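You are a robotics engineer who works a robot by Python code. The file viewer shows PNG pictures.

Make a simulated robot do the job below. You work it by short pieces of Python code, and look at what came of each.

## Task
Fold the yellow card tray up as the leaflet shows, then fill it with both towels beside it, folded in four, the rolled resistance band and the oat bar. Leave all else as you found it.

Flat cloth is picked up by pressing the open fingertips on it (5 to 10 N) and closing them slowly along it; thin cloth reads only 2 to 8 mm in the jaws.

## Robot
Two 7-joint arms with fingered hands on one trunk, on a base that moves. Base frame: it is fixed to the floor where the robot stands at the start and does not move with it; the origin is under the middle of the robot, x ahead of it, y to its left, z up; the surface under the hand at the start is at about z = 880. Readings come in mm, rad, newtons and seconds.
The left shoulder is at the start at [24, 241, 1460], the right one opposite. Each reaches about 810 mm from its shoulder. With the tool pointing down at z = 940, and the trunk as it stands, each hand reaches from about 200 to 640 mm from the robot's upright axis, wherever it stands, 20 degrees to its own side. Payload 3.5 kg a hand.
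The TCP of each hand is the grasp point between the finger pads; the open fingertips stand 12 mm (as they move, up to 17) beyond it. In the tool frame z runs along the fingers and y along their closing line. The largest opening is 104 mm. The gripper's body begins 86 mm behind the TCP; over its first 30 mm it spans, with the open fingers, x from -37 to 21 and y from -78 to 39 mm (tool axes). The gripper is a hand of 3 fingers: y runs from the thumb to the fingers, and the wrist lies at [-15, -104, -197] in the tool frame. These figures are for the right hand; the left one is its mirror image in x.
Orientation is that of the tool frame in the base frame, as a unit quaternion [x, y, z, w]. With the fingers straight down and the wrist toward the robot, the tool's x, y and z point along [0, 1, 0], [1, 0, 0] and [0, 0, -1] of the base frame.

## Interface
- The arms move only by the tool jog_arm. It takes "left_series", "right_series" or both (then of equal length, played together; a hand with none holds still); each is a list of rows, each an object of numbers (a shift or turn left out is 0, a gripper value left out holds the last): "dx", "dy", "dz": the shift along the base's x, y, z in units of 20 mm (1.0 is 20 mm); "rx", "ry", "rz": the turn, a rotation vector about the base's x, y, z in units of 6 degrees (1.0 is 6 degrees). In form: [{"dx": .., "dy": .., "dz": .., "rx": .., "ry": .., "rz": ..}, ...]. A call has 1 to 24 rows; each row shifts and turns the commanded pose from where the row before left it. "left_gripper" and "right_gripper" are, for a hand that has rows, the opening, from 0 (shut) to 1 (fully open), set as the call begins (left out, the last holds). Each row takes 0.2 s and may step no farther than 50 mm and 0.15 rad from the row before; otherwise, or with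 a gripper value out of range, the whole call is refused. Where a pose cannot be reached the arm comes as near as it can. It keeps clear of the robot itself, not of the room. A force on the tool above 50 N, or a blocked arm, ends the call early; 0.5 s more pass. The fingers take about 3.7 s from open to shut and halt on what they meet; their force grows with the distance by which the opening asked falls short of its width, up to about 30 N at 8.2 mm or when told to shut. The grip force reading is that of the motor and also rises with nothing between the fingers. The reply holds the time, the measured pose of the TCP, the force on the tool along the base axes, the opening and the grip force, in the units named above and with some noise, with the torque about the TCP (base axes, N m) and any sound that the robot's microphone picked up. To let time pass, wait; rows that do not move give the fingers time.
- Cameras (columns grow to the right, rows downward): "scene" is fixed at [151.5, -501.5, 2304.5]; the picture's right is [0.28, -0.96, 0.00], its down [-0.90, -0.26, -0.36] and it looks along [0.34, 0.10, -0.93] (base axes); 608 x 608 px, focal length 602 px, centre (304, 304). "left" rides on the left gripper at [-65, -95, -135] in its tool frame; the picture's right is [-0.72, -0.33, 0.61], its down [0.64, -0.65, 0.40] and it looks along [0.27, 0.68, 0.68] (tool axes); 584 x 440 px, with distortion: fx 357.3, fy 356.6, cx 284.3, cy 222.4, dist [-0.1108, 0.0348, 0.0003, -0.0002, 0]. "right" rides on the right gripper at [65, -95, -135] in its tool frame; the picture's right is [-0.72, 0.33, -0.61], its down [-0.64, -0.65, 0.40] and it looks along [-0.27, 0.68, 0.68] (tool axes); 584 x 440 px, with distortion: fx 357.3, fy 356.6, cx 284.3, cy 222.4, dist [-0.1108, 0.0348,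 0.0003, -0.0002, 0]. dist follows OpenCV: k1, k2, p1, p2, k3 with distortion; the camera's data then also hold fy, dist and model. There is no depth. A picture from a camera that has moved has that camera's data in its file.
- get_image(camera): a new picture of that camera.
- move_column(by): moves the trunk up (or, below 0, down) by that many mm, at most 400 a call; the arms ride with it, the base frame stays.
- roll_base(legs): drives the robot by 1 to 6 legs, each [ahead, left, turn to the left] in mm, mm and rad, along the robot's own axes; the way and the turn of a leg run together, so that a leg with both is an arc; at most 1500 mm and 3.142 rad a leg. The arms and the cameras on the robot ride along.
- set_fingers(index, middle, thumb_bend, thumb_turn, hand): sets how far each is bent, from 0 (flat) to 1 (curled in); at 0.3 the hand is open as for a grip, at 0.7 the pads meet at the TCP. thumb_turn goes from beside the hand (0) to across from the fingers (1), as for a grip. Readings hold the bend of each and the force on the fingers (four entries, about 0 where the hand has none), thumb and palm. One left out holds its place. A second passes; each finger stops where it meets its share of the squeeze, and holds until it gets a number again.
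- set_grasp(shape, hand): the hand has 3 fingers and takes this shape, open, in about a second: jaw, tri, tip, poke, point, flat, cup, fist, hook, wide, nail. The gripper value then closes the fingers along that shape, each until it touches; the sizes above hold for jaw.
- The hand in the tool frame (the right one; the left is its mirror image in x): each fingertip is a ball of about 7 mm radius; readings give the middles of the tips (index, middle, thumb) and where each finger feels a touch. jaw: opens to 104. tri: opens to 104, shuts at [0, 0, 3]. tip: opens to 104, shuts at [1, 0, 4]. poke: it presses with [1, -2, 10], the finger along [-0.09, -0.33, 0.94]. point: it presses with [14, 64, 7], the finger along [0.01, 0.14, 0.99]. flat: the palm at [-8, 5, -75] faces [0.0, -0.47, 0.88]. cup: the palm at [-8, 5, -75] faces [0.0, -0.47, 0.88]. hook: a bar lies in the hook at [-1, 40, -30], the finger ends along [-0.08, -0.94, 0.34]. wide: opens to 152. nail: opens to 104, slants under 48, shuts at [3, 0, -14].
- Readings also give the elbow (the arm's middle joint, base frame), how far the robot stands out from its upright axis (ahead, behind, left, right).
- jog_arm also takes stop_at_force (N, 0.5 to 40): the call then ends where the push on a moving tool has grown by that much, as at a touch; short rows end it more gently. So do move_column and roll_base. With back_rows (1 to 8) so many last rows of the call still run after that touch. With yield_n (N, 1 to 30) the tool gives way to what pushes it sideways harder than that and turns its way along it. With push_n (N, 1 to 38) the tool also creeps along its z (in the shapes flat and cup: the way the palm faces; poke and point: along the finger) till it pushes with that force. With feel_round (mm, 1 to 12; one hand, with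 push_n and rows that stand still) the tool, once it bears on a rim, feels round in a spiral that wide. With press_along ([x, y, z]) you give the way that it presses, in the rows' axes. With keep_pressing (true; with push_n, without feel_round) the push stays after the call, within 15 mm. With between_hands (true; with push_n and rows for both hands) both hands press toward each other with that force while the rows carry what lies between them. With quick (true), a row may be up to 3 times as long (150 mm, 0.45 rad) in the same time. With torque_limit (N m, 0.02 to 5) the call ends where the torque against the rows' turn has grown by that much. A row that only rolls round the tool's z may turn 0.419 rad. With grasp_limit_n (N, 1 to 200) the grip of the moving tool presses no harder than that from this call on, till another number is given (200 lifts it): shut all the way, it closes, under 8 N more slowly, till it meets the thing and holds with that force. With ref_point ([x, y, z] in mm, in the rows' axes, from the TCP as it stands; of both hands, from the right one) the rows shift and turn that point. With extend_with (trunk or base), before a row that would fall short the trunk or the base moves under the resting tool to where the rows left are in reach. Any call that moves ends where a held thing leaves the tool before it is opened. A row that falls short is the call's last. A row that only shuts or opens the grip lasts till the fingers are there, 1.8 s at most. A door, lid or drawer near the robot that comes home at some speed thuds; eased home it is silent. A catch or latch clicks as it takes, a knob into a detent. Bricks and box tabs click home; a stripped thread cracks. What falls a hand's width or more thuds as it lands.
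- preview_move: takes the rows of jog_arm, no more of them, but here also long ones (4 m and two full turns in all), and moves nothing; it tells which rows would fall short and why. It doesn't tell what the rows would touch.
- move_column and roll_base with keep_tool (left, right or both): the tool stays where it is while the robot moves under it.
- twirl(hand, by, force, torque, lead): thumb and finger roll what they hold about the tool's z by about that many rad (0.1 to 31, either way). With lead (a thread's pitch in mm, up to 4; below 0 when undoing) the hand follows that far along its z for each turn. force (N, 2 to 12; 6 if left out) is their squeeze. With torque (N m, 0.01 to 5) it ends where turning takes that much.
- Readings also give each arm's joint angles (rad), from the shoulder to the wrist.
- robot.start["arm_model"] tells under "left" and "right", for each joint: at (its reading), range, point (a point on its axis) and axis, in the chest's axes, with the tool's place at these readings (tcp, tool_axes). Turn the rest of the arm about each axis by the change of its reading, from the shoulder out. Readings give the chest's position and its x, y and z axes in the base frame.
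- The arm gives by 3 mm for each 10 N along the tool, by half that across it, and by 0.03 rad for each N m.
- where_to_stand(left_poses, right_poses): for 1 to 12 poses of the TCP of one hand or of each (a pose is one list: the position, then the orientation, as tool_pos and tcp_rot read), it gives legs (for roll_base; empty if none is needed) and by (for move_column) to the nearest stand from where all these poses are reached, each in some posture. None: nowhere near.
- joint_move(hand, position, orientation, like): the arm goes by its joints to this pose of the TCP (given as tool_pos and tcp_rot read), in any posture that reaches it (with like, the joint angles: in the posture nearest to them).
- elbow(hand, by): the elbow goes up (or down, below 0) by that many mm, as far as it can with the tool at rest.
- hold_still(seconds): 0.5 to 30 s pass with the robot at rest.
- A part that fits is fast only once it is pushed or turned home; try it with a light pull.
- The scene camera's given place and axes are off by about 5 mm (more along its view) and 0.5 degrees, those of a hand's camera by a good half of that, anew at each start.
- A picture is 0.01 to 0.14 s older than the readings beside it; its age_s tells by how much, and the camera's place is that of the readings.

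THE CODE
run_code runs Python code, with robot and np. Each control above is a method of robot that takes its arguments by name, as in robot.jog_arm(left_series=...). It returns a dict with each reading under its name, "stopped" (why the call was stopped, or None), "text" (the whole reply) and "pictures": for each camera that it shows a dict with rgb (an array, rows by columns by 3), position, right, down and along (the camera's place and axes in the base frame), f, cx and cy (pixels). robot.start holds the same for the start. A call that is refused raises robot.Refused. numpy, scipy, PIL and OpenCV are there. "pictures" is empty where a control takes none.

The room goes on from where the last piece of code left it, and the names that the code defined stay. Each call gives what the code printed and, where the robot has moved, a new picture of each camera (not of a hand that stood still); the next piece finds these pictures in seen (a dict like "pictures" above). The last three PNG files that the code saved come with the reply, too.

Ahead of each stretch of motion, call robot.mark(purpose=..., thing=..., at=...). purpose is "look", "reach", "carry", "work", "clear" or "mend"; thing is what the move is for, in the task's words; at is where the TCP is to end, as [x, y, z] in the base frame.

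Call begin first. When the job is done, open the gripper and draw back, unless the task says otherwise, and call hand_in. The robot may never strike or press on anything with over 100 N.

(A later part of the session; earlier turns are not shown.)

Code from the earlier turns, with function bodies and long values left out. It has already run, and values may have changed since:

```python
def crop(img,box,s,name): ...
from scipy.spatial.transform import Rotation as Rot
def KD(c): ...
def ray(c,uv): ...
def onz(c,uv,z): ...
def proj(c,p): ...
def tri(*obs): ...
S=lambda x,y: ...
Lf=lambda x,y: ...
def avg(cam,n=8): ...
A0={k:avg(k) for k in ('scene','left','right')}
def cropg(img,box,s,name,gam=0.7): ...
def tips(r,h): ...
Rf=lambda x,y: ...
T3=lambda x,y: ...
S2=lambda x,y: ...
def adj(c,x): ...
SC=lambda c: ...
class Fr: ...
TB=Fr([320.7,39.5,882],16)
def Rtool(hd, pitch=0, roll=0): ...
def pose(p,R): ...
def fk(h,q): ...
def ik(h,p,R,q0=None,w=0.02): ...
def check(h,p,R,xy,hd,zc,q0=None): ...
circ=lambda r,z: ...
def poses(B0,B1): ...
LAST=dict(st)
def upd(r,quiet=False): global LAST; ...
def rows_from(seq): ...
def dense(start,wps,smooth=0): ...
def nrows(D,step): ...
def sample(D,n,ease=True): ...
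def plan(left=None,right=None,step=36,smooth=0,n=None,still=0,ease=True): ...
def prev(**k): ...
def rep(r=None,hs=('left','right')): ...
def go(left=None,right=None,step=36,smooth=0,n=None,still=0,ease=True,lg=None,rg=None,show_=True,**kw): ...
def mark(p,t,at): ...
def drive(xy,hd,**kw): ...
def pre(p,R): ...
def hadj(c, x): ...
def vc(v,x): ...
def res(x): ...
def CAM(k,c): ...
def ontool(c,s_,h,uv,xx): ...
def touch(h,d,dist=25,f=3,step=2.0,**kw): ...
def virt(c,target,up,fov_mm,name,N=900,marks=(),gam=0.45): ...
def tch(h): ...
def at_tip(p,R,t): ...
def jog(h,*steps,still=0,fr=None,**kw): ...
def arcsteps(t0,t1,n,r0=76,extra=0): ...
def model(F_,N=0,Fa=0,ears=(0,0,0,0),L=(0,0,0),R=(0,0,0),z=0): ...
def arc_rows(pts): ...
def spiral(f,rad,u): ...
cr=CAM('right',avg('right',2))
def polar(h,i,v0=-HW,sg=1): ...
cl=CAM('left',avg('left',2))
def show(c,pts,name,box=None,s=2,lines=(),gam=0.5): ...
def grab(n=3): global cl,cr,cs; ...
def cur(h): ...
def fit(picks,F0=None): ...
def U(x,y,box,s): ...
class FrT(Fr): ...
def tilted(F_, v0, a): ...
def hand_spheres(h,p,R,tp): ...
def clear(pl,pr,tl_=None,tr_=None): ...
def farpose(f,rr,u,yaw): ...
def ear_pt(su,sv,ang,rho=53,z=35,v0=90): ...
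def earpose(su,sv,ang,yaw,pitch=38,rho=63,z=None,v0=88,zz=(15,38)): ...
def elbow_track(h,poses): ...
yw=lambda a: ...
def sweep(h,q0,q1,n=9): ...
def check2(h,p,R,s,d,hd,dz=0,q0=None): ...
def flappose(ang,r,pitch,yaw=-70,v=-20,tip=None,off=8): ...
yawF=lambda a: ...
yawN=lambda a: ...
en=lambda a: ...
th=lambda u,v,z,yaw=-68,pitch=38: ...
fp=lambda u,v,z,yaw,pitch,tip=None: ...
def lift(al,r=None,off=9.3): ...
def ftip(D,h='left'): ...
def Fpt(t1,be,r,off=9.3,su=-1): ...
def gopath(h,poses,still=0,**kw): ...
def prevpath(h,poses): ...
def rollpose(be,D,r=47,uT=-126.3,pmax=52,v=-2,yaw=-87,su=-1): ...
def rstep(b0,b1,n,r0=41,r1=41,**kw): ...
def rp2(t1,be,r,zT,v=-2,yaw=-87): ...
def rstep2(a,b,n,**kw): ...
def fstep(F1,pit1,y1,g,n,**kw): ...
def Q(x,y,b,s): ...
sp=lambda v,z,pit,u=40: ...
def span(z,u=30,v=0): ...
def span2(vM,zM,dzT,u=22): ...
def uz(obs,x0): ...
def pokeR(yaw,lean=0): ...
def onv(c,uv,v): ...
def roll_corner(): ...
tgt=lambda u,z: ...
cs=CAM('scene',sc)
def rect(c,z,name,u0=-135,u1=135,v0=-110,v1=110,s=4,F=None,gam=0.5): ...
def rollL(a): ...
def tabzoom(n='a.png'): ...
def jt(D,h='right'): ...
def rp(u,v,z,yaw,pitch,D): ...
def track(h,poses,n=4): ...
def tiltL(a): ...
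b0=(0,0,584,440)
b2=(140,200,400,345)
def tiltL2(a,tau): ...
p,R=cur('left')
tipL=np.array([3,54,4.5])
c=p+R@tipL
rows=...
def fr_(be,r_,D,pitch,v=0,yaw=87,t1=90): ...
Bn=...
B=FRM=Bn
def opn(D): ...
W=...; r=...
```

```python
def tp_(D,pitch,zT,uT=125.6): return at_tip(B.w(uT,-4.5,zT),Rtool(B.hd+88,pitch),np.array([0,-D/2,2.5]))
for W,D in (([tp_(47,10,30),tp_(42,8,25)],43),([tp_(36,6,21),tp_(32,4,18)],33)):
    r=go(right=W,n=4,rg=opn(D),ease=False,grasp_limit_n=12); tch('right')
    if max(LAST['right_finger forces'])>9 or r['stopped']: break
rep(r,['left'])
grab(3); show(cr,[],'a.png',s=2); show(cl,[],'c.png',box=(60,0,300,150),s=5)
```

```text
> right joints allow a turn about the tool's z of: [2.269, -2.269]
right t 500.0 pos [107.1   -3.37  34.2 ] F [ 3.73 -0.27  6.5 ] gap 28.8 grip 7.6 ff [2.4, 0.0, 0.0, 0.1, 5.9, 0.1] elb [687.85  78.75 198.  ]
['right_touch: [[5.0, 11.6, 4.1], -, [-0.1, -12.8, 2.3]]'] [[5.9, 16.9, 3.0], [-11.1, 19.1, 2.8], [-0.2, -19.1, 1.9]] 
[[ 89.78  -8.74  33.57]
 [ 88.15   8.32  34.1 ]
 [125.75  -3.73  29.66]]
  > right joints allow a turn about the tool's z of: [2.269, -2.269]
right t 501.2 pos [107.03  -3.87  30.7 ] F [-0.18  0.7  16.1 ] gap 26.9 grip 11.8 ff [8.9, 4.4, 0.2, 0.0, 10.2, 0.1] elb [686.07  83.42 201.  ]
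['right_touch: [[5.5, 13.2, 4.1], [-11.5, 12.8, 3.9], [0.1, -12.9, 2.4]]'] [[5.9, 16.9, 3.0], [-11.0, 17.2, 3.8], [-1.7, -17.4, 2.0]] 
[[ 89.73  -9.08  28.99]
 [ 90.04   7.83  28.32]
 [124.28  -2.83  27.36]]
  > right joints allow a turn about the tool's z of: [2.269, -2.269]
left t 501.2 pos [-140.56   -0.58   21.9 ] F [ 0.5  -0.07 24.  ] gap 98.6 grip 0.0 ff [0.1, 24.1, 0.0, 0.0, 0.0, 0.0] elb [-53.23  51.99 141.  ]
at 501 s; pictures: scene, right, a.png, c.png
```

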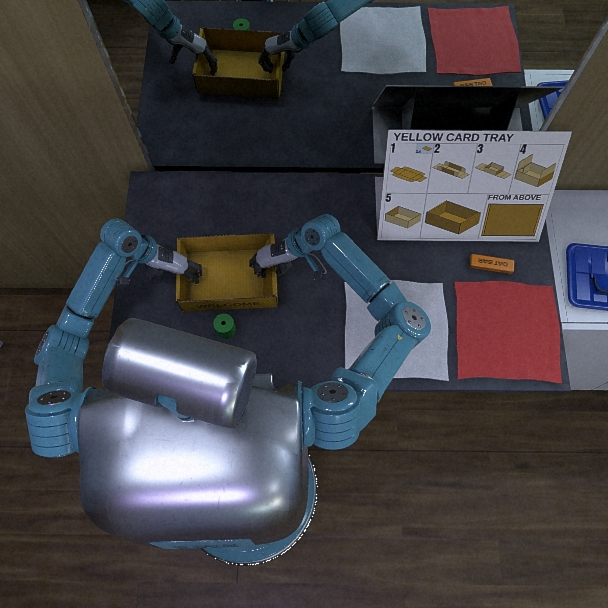

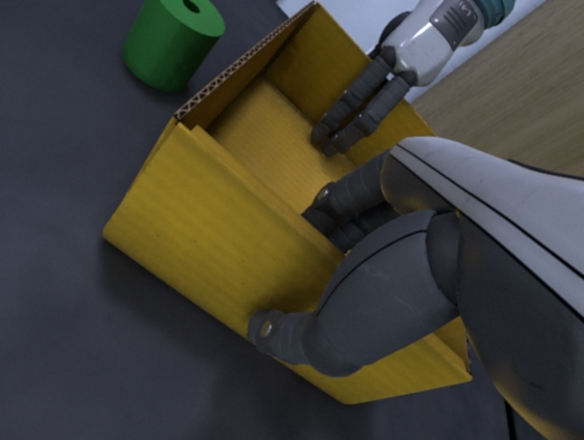

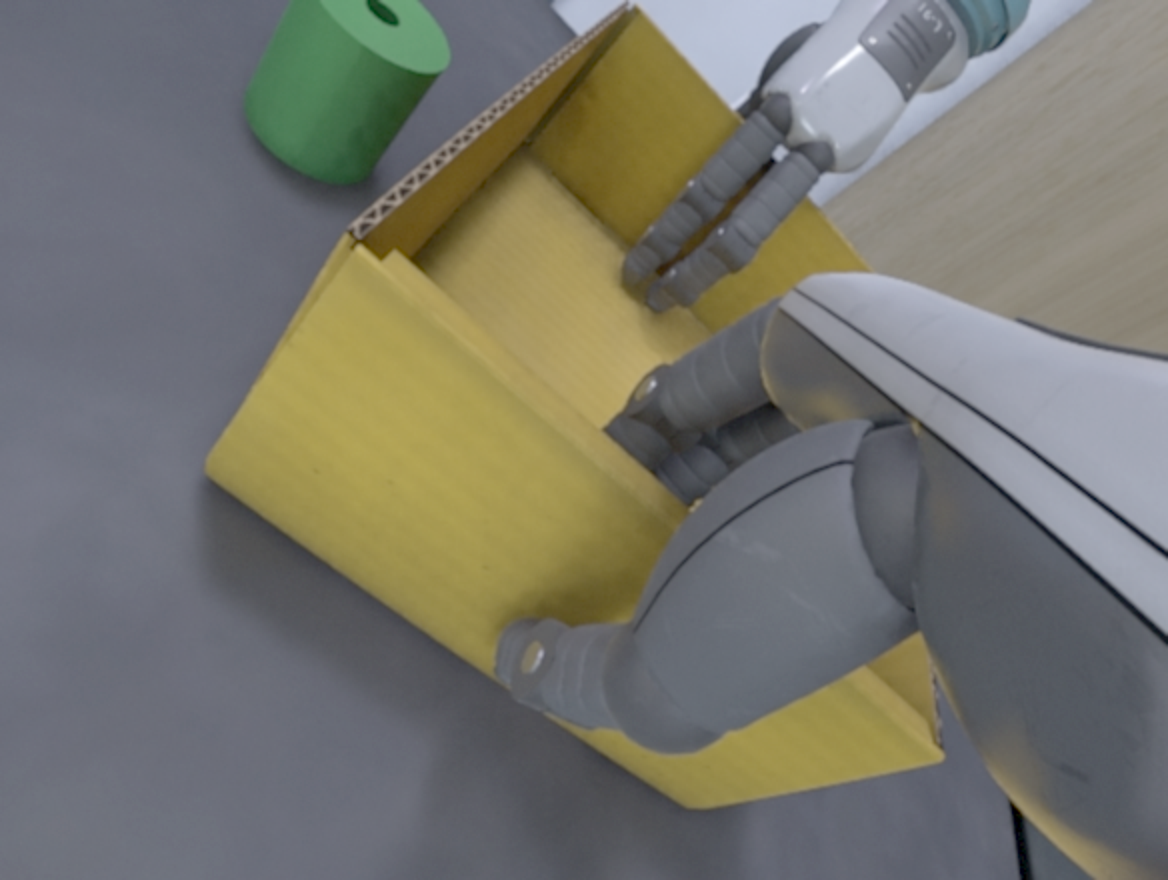

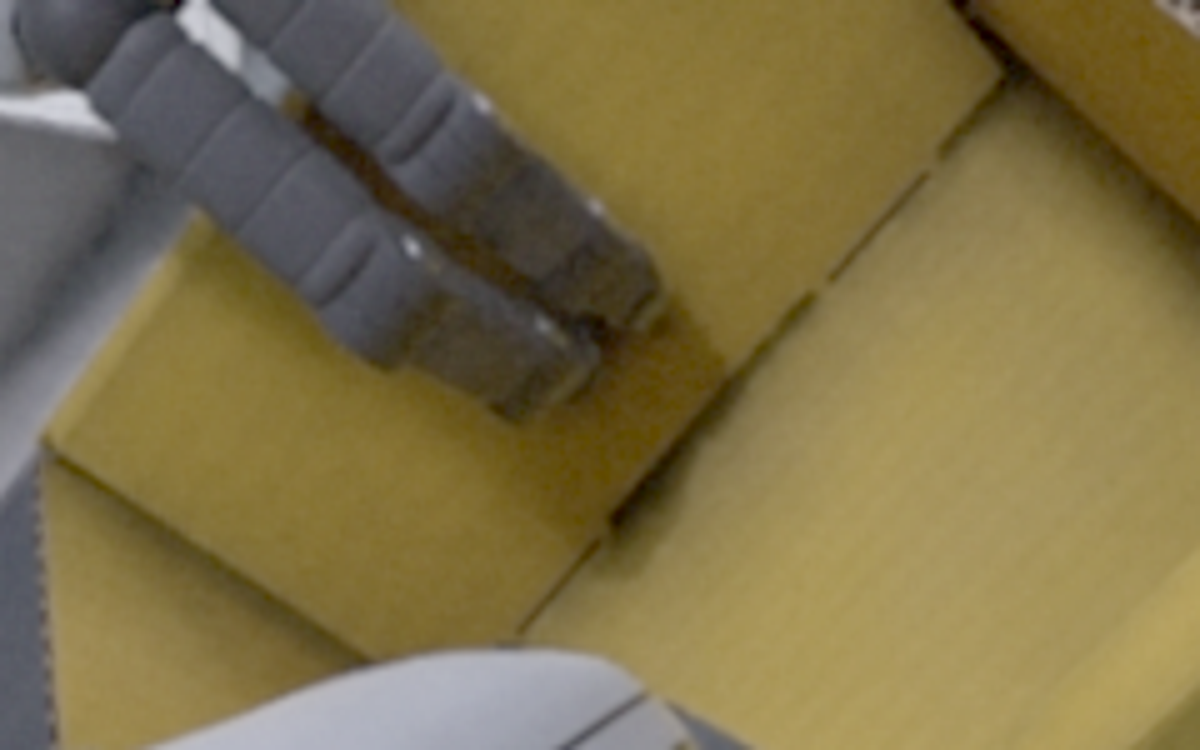

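```python
r=go(right=[tp_(36,3,17.5)],n=4,still=1,rg=opn(40),grasp_limit_n=4); tch('right')
r=go(right=[tp_(28,2,18),tp_(21,1,18.5)],n=6,still=8,rg=0,grasp_limit_n=29,ease=False); tch('right'); rep(r,['left'])
grab(6); show(cr,[],'a.png',s=2); show(cl,[],'c.png',box=(60,0,300,150),s=5)
```

```text
> right joints allow a turn about the tool's z of: [2.269, -2.269]
right t 503.3 pos [106.92  -4.79  24.  ] F [-3.37 -0.82  4.3 ] gap 28.3 grip 4.0 ff [3.2, 2.8, 0.0, 0.1, 2.0, 0.0] elb [681.54  85.76 201.  ]
['right_touch: [[6.1, 15.7, 4.2], [-10.9, 16.4, 5.3], [0.0, -12.9, 2.5]]'] [[5.8, 20.0, 4.0], [-10.8, 21.5, 3.8], [-0.4, -20.2, 1.8]] 
[[ 86.58 -10.01  21.07]
 [ 85.57   6.62  21.25]
 [127.    -4.99  21.16]]
  > right joints allow a turn about the tool's z of: [2.269, -2.269]
right t 506.4 pos [116.07  -5.61  21.5 ] F [-0.77 -3.34  1.7 ] gap 12.3 grip 29.0 ff [17.4, 7.8, 0.0, 0.1, 23.7, 0.1] elb [684.7  85.9 203. ]
['right_touch: [[1.1, 5.6, 1.7], [-11.6, 5.7, 2.9], [-1.6, -4.1, 1.1]]'] [[1.8, 9.1, 1.3], [-11.0, 10.5, 1.8], [-0.9, -7.7, 0.8]] 
[[106.91  -7.13  20.31]
 [105.9    5.71  19.77]
 [123.79  -4.96  20.61]]
  > right joints allow a turn about the tool's z of: [2.269, -2.269]
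left t 506.4 pos [-140.01    0.07   21.9 ] F [ 0.46 -0.48 21.8 ] gap 98.6 grip 0.1 ff [0.0, 21.9, 0.0, 0.0, 0.0, 0.1] elb [-52.96  52.95 142.  ]
at 506 s; pictures: scene, right, a.png, c.png
```

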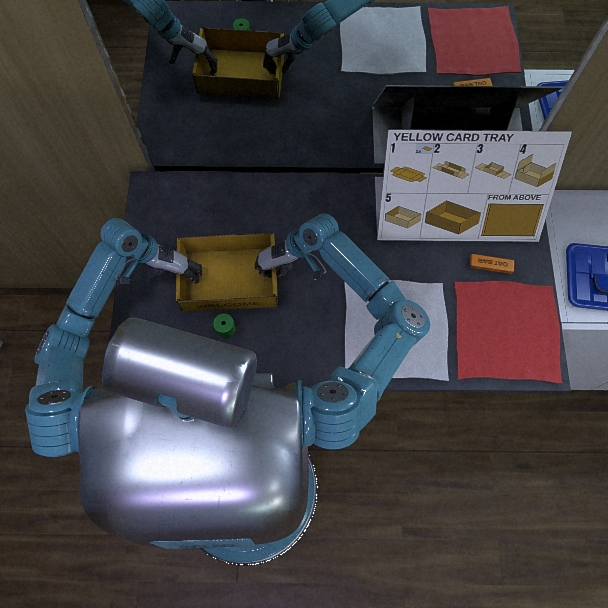

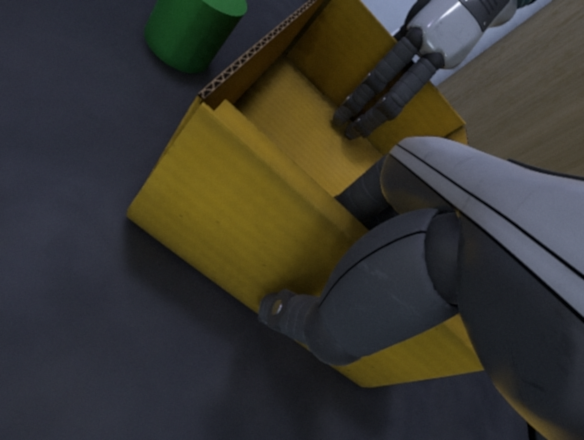

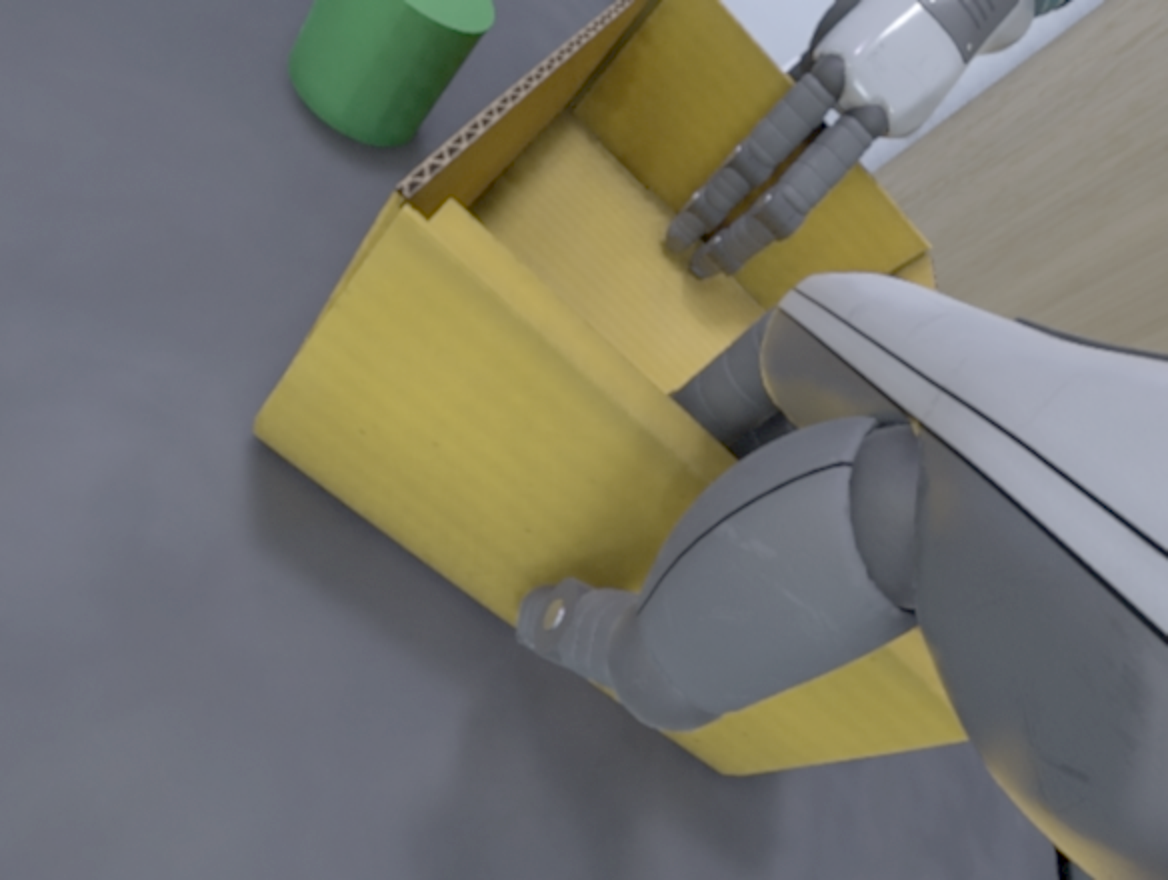

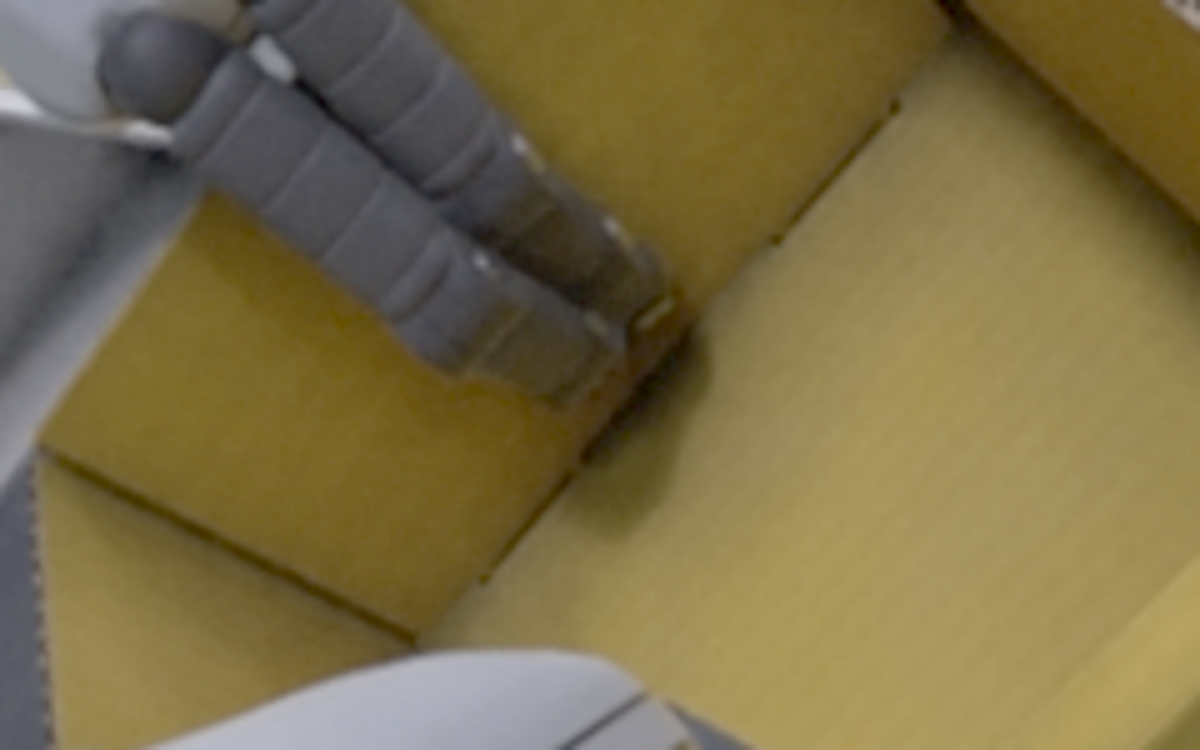

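```python
print('apex near',B.l(onz(cr,Q(450,199,b0,2),882+81.7)),'apex mid',B.l(onz(cr,Q(668,394,b0,2),882+81.7)),'outer near',B.l(onz(cr,Q(410,215,b0,2),882+78.3)))
print('apex far (L cam)',onv(cl,Q(38,440,(60,0),5),79.5))
SHUT=[[-6,7,4],[11,7,4],[0,-8,3]]; FT=np.array([2.5,7,4])
def pressL(u,v,z,lean,yaw=-88,pitch=0):
    R=Rot.from_rotvec(B.u*np.radians(lean)).as_matrix()@Rtool(B.hd+yaw,pitch); return at_tip(B.w(u,v,z),R,FT)
for v,lean in((48,-4),(52,-6),(56,-6),(-58,6),(-62,6)):
    ps=pressL(110.5,v,89,lean); print(v,lean,clear(ps,cur('right'),SHUT,None))
p,R=cur('left')
WL=[(np.array(LAST['left_tool_pos'])+[0,0,25],R),(B.w(-135,2,100),R),pressL(-20,45,135,-4),pressL(90,60,118,-6),pressL(110.5,54,97,-6)]
track('left',WL); prev(left=WL,smooth=3)
print([clear(q,cur('right'),SHUT,None) for q in WL+[pressL(50,56,125,-6),pressL(70,58,122,-6)]])
```

```text
apex near [112.2  -80.35  81.7 ] apex mid [111.48 -29.92  81.7 ] outer near [117.87 -83.32  78.3 ]
apex far (L cam) [118.07  79.5   78.61]
48 -4 (np.float64(6.8), 6, 0)
52 -6 (np.float64(11.7), 6, 0)
56 -6 (np.float64(15.5), 5, 0)
-58 6 (np.float64(9.6), 10, 5)
-62 6 (np.float64(13.6), 10, 5)
[-140.01    0.07   46.9 ] q [ 0.8   0.37 -0.56  1.66  1.07 -1.72 -0.78] err 0.0 0.0 elb [-53.03  59.26 149.93] wr [ 79.04 280.34 259.36]
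[-135.    2.  100.] q [ 0.9   0.34 -0.54  1.69  1.12 -1.83 -0.7 ] err 0.0 0.0 elb [-47.32  80.49 170.24] wr [ 83.92 282.59 312.45]
[-26.91  42.54 139.18] q [ 1.09  0.08 -0.55  1.32  1.12 -1.71 -0.68] err 0.0 0.0 elb [ 30.66 123.57 207.89] wr [152.64 340.86 335.17]
[ 83.09  57.69 122.26] q [ 1.25 -0.21 -0.62  0.81  1.05 -1.51 -0.77] err 0.0 0.0 elb [119.05 136.32 256.92] wr [261.04 369.75 317.27]
[103.59  51.69 101.26] q [ 1.24 -0.26 -0.64  0.74  1.03 -1.44 -0.79] err 0.0 0.0 elb [133.9  131.25 254.76] wr [281.88 365.06 296.27]
preview 12 every row is in reach
left fingertips at the last pose, as now bent (base frame): [[767.0, -293.0, 978.0], [783.0, -288.0, 975.0], [730.0, -182.0, 985.0]]
[(np.float64(141.7), 7, 7), (np.float64(150.6), 7, 7), (np.float64(74.1), 7, 0), (np.float64(16.7), 8, 0), (np.float64(13.2), 6, 0), (np.float64(30.5), 8, 0), (np.float64(21.5), 8, 0)]
at 506 s; pictures: scene
```

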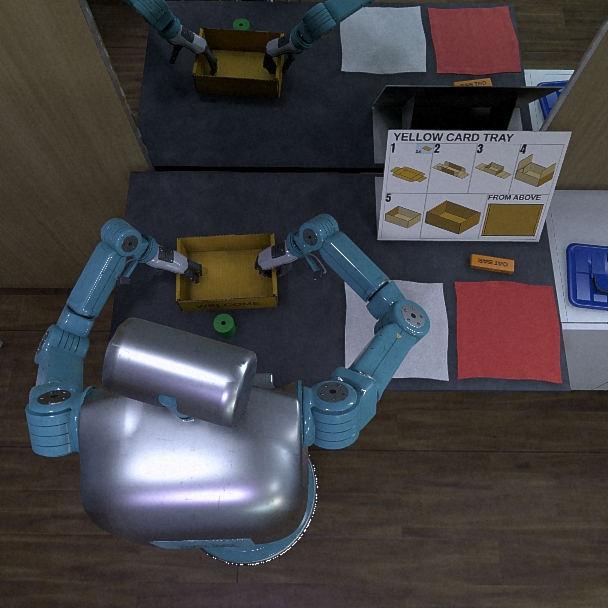

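```python
mark('reach','yellow card tray: top of right end wall',WL[-1][0])
r=go(left=WL,smooth=3,n=17,lg=0,still=1); tch('left'); rep(r,['right'])
grab(4); show(cr,[],'a.png',s=2); show(cl,[],'c.png',s=2)
```

```text
> left joints allow a turn about the tool's z of: [0.0, -1.745]
left t 510.5 pos [ 99.08  50.04 100.8 ] F [0.1  0.28 0.5 ] gap 0.0 grip 3.6 ff [0.0, 0.0, 0.0, 0.0, 0.0, 0.0] elb [116.5  146.88 285.  ]
[] [[-6.0, 4.4, 5.1], [10.7, 3.1, 3.8], [-0.2, -8.1, 3.2]] 
[[103.4   43.58  96.21]
 [101.61  60.28  95.58]
 [ 90.84  49.23  98.11]]
  > left joints allow a turn about the tool's z of: [0.0, -1.745]
right t 510.5 pos [116.76  -3.09  21.7 ] F [0.44 0.05 4.2 ] gap 10.1 grip 29.0 ff [13.6, 8.8, 0.1, 0.0, 23.0, 0.1] elb [684.7  85.9 204. ]
at 510 s; pictures: scene, left, a.png, c.png
```

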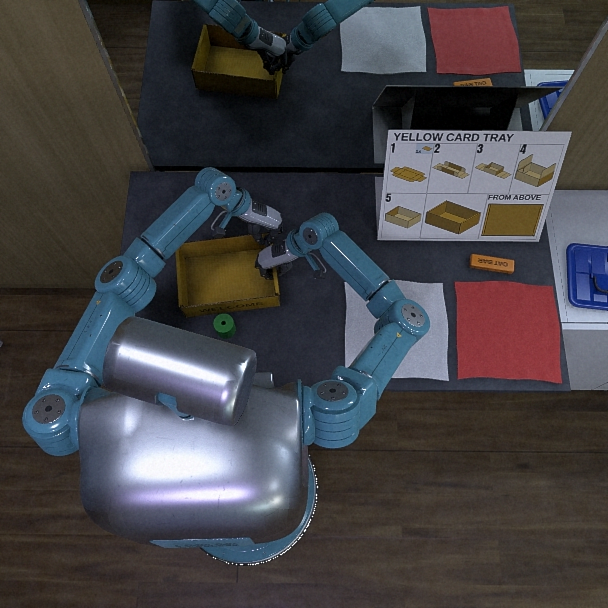

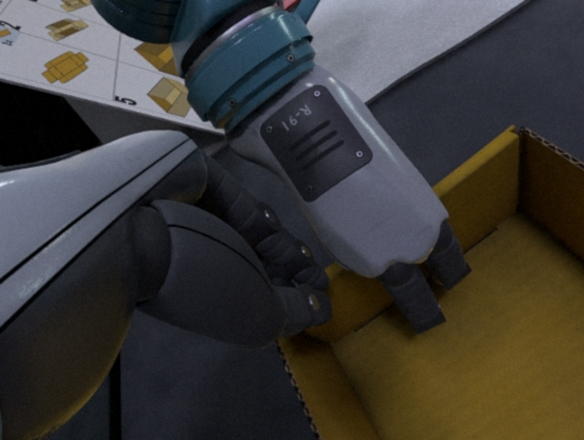

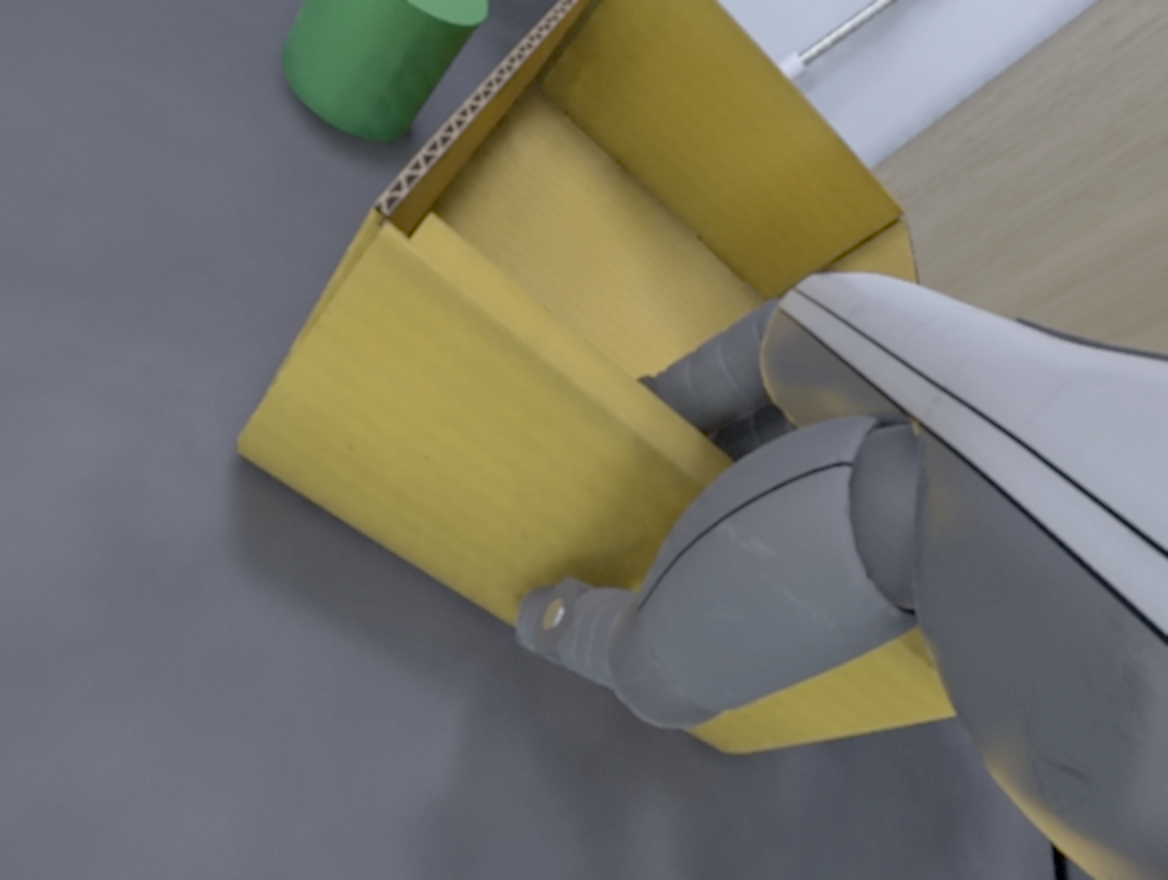

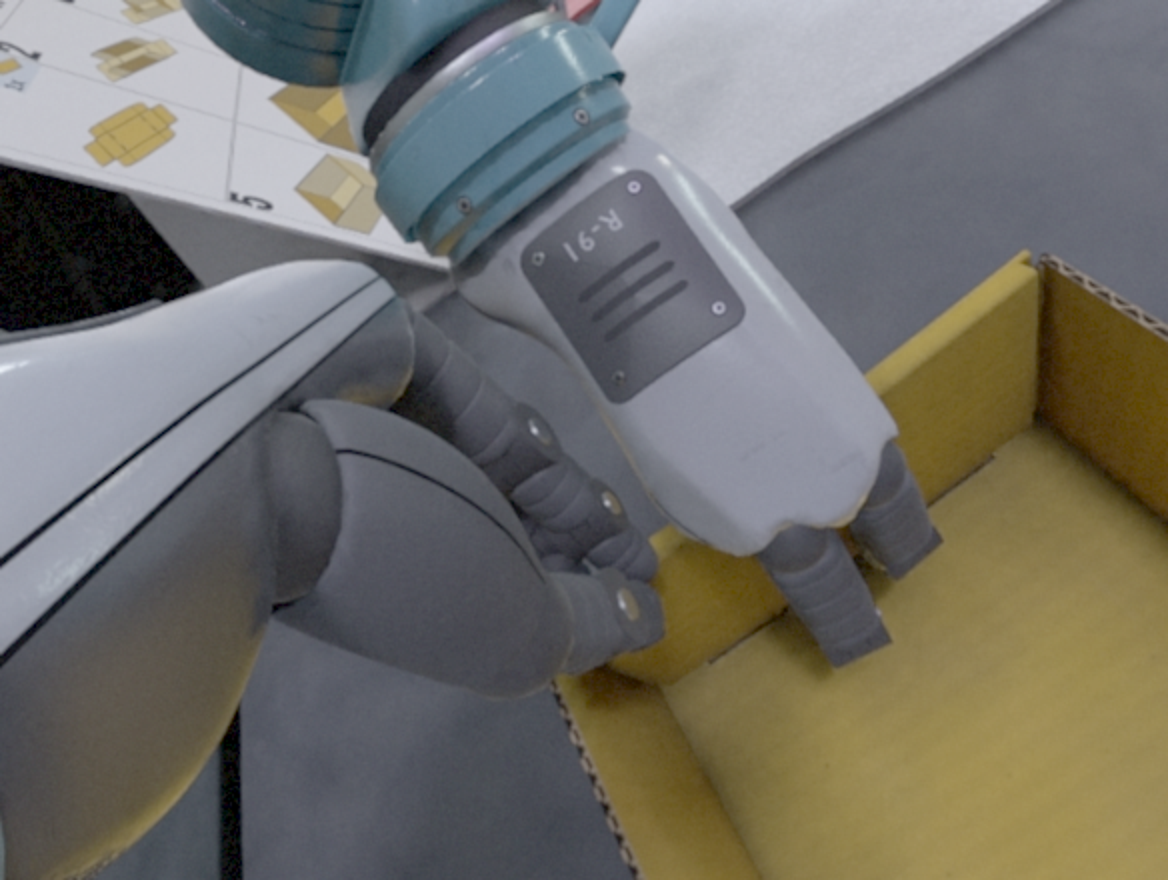

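```python
print(LAST['left_joint angles'])
x,e=tri((cl,Q(1026,262,b0,2)),(cr,Q(433,212,b0,2))); print('apex near',B.l(x),e)
x,e=tri((cl,Q(1045,258,b0,2)),(cr,Q(380,207,b0,2))); print('near wall top end',B.l(x),e)
print('apex R',B.l(onz(cr,Q(433,212,b0,2),882+81.7)),B.l(onz(cr,Q(728,457,b0,2),882+81.7)))
print('bottom R',B.l(onz(cr,Q(237,447,b0,2),880.5)),B.l(onz(cr,Q(735,754,b0,2),880.5)))
print('slots L',[B.l(onz(cl,Q(*q,b0,2),882)) for q in ((996,457),(711,662))])
print('apex L',[B.l(onz(cl,Q(*q,b0,2),882+81.7)) for q in ((1020,266),(880,388),(665,552))])
show(cl,[],'a.png',box=(260,230,440,360),s=6)
```

```text
[1.393, -0.18, -1.08, 0.702, 1.452, -1.314, -0.726]
apex near [119.14 -78.5   82.51] [0.23 0.23]
near wall top end [120.27 -85.14  77.15] [0.1 0.1]
apex R [118.24 -78.35  81.7 ] [113.88 -10.69  81.7 ]
bottom R [124.71 -81.31  -1.5 ] [112.56  89.02  -1.5 ]
slots L [array([114.08, -61.24,   0.  ]), array([106.15,  58.78,   0.  ])]
apex L [array([119.69, -77.42,  81.7 ]), array([113.32, -31.06,  81.7 ]), array([108.09,  37.89,  81.7 ])]
at 510 s; pictures: a.png
```

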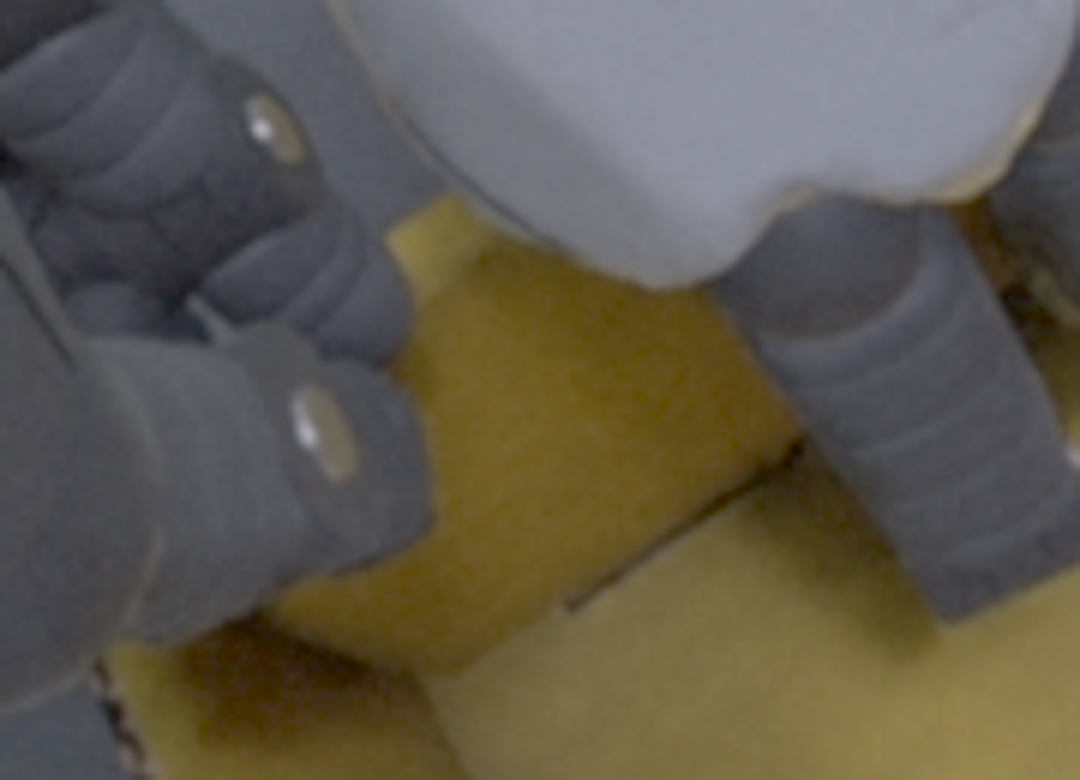

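```python
p,R=cur('left'); print(LAST['left_fingertips'])
mark('work','yellow card tray: press right end wall top down',p+5.7*B.u+[0,0,-9])
r=gopath('left',[(p+3.5*B.u+[0,0,-1],R),(p+5.7*B.u+[0,0,-4],R)],still=1)
r=touch('left',[0,0,-1],dist=8,f=4,step=2); tch('left')
dn=-B.u*0.06+[0,0,-1]
r=upd(robot.jog_arm(left_series=[{'dx':0.}]*10,push_n=18,press_along=list(dn/np.linalg.norm(dn)),keep_pressing=True)); rep(r); tch('left')
grab(4); show(cl,[],'a.png',box=(260,230,440,360),s=6); show(cr,[],'b.png',s=2)
```

```text
[[-6.0, 4.4, 5.1], [10.7, 3.1, 3.8], [-0.2, -8.1, 3.2]]
  > left joints allow a turn about the tool's z of: [0.0, -1.571]
left t 511.6 pos [104.85  50.42  97.1 ] F [-0.56  0.52  0.3 ] gap 0.0 grip 3.4 ff [0.0, 0.0, 0.0, 0.0, 0.0, 0.1] elb [122.82 147.15 292.  ]
[] [[-7.2, 3.4, 3.7], [11.5, 1.9, 3.2], [1.0, -6.5, 0.8]] 
[[108.29  42.92  94.1 ]
 [106.19  61.5   92.45]
 [ 98.28  51.14  96.56]]
STOP stopped in row 4 (left hand): the force on the tool changed by as much as was asked; the commanded pose now lies on the row's line, as far along as the tool got
  > left joints allow a turn about the tool's z of: [0.0, -1.571]
  > stopped in row 4 (left hand): the force on the tool changed by as much as was asked; the commanded pose now lies on the row's line, as far along as the tool got
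left t 513.1 pos [105.09  49.91  91.4 ] F [-0.4   0.36  1.3 ] gap 0.0 grip 3.4 ff [0.0, 0.0, 0.0, 0.0, 0.0, 0.0] elb [122.82 147.15 294.  ]
[] [[-7.2, 3.4, 3.7], [11.1, 2.1, 3.6], [1.0, -6.5, 0.8]] 
[[108.53  42.41  88.4 ]
 [106.62  60.54  86.39]
 [ 98.53  50.63  90.86]]
  > left joints allow a turn about the tool's z of: [0.0, -1.571]
  > heard: click, click
left t 515.3 pos [106.94  50.63  89.6 ] F [-0.05  2.25 18.7 ] gap 0.0 grip 3.0 ff [18.3, 4.1, 0.0, 0.1, 0.0, 0.0] elb [125.7  146.32 293.  ]
right t 515.3 pos [116.39  -3.81  21.7 ] F [-0.24  2.   -0.2 ] gap 10.9 grip 29.5 ff [16.6, 8.8, 0.1, 0.1, 24.6, 0.0] elb [683.74  86.17 204.  ]
['left_touch: [[-2.7, 3.1, 10.1], [9.5, 0.8, 6.2], -]'] [[-6.7, 0.4, 3.3], [11.0, -0.5, 1.9], [-0.1, -7.8, 2.5]] 
[[107.43  43.59  87.12]
 [105.97  61.29  86.41]
 [ 99.05  49.99  87.5 ]]
at 515 s; pictures: scene, left, a.png, b.png
```

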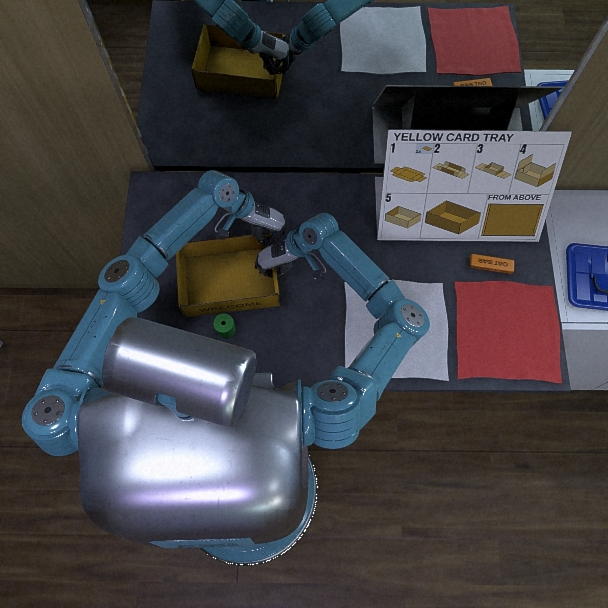

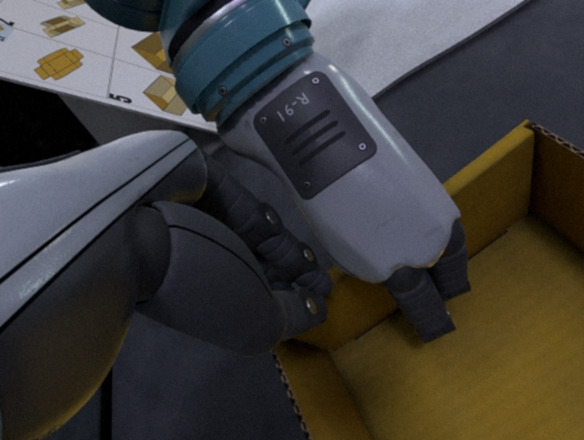

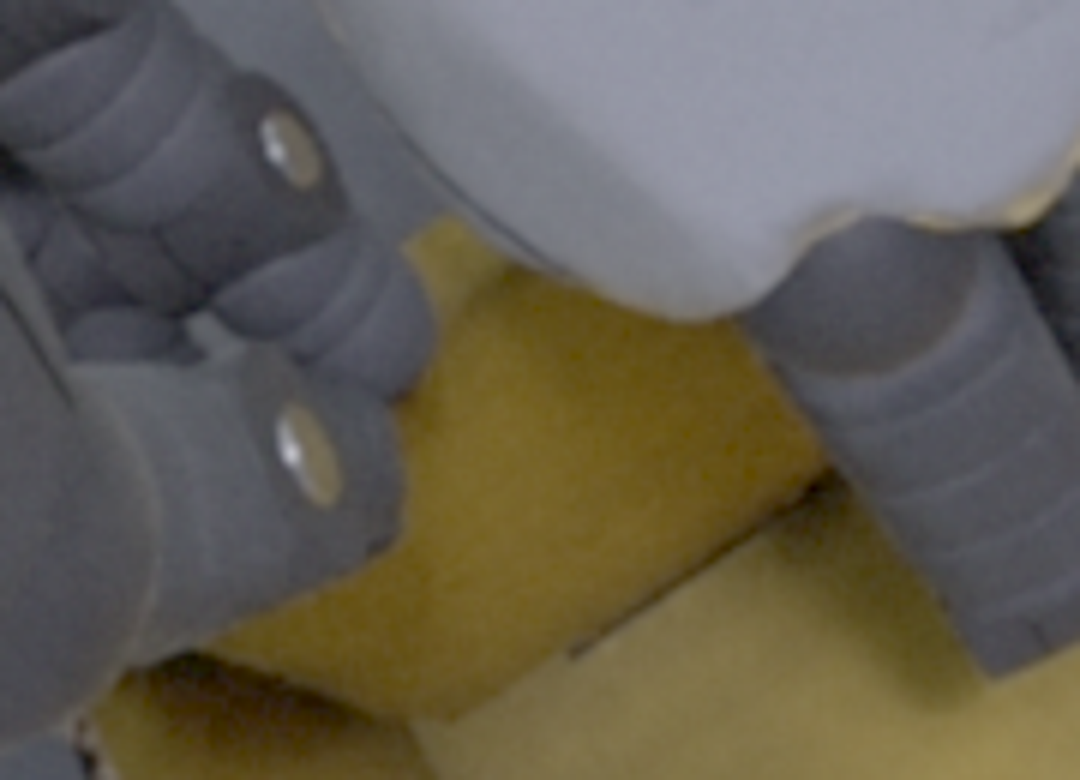

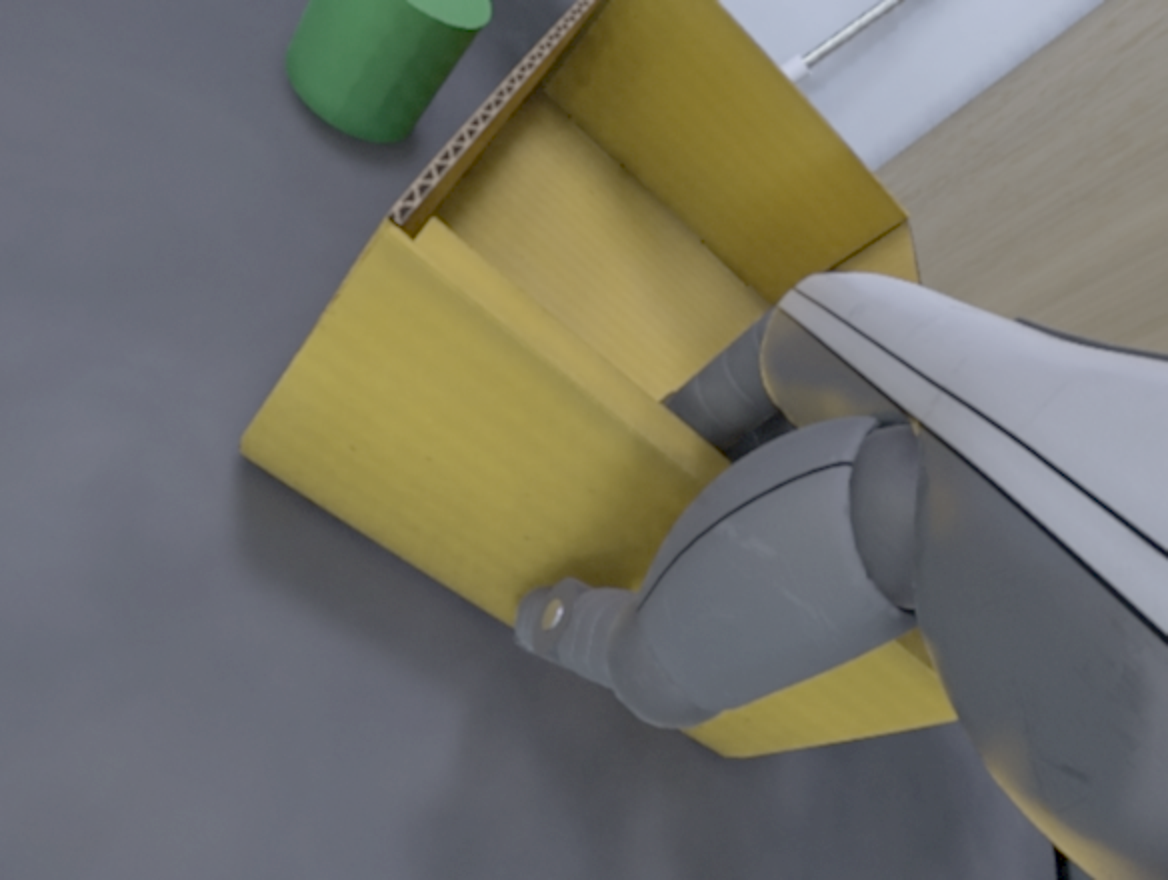

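```python
mark('clear','yellow card tray',B.w(116,-4,130))
r=upd(robot.jog_arm(right_series=[{'dx':0.}]*5,right_gripper=0.42)); rep(r); tch('left')
c0=CAM('scene',A0['scene'])
im=rect(c0,0,'a.png',540,1160,-30,420,s=2,F=TB,gam=0.8)
grab(4)
im=rect(cs,0,'b.png',540,1160,-30,420,s=2,F=TB,gam=0.8)
show(cr,[],'c.png',s=2)
```

```text
> right joints allow a turn about the tool's z of: [2.269, -0.698]
left t 518.3 pos [106.61  50.    88.2 ] F [-0.61 -0.21 17.4 ] gap 0.0 grip 2.6 ff [14.9, 6.2, 0.0, 0.0, 0.0, 0.0] elb [126.66 146.04 292.  ]
right t 518.3 pos [116.19  -3.21  21.7 ] F [0.57 0.11 0.  ] gap 44.0 grip 0.0 ff [0.0, 0.0, 0.1, 0.0, 0.0, 0.0] elb [683.74  86.17 204.  ]
['left_touch: [[-3.2, 2.0, 9.2], [11.4, 0.4, 6.5], -]'] [[-7.3, 0.6, 2.4], [11.0, -0.5, 1.9], [-0.1, -7.8, 2.5]] 
[[107.34  42.48  86.69]
 [105.66  60.67  84.99]
 [ 98.71  49.38  86.12]]
at 518 s; pictures: scene, right, a.png, b.png, c.png
```

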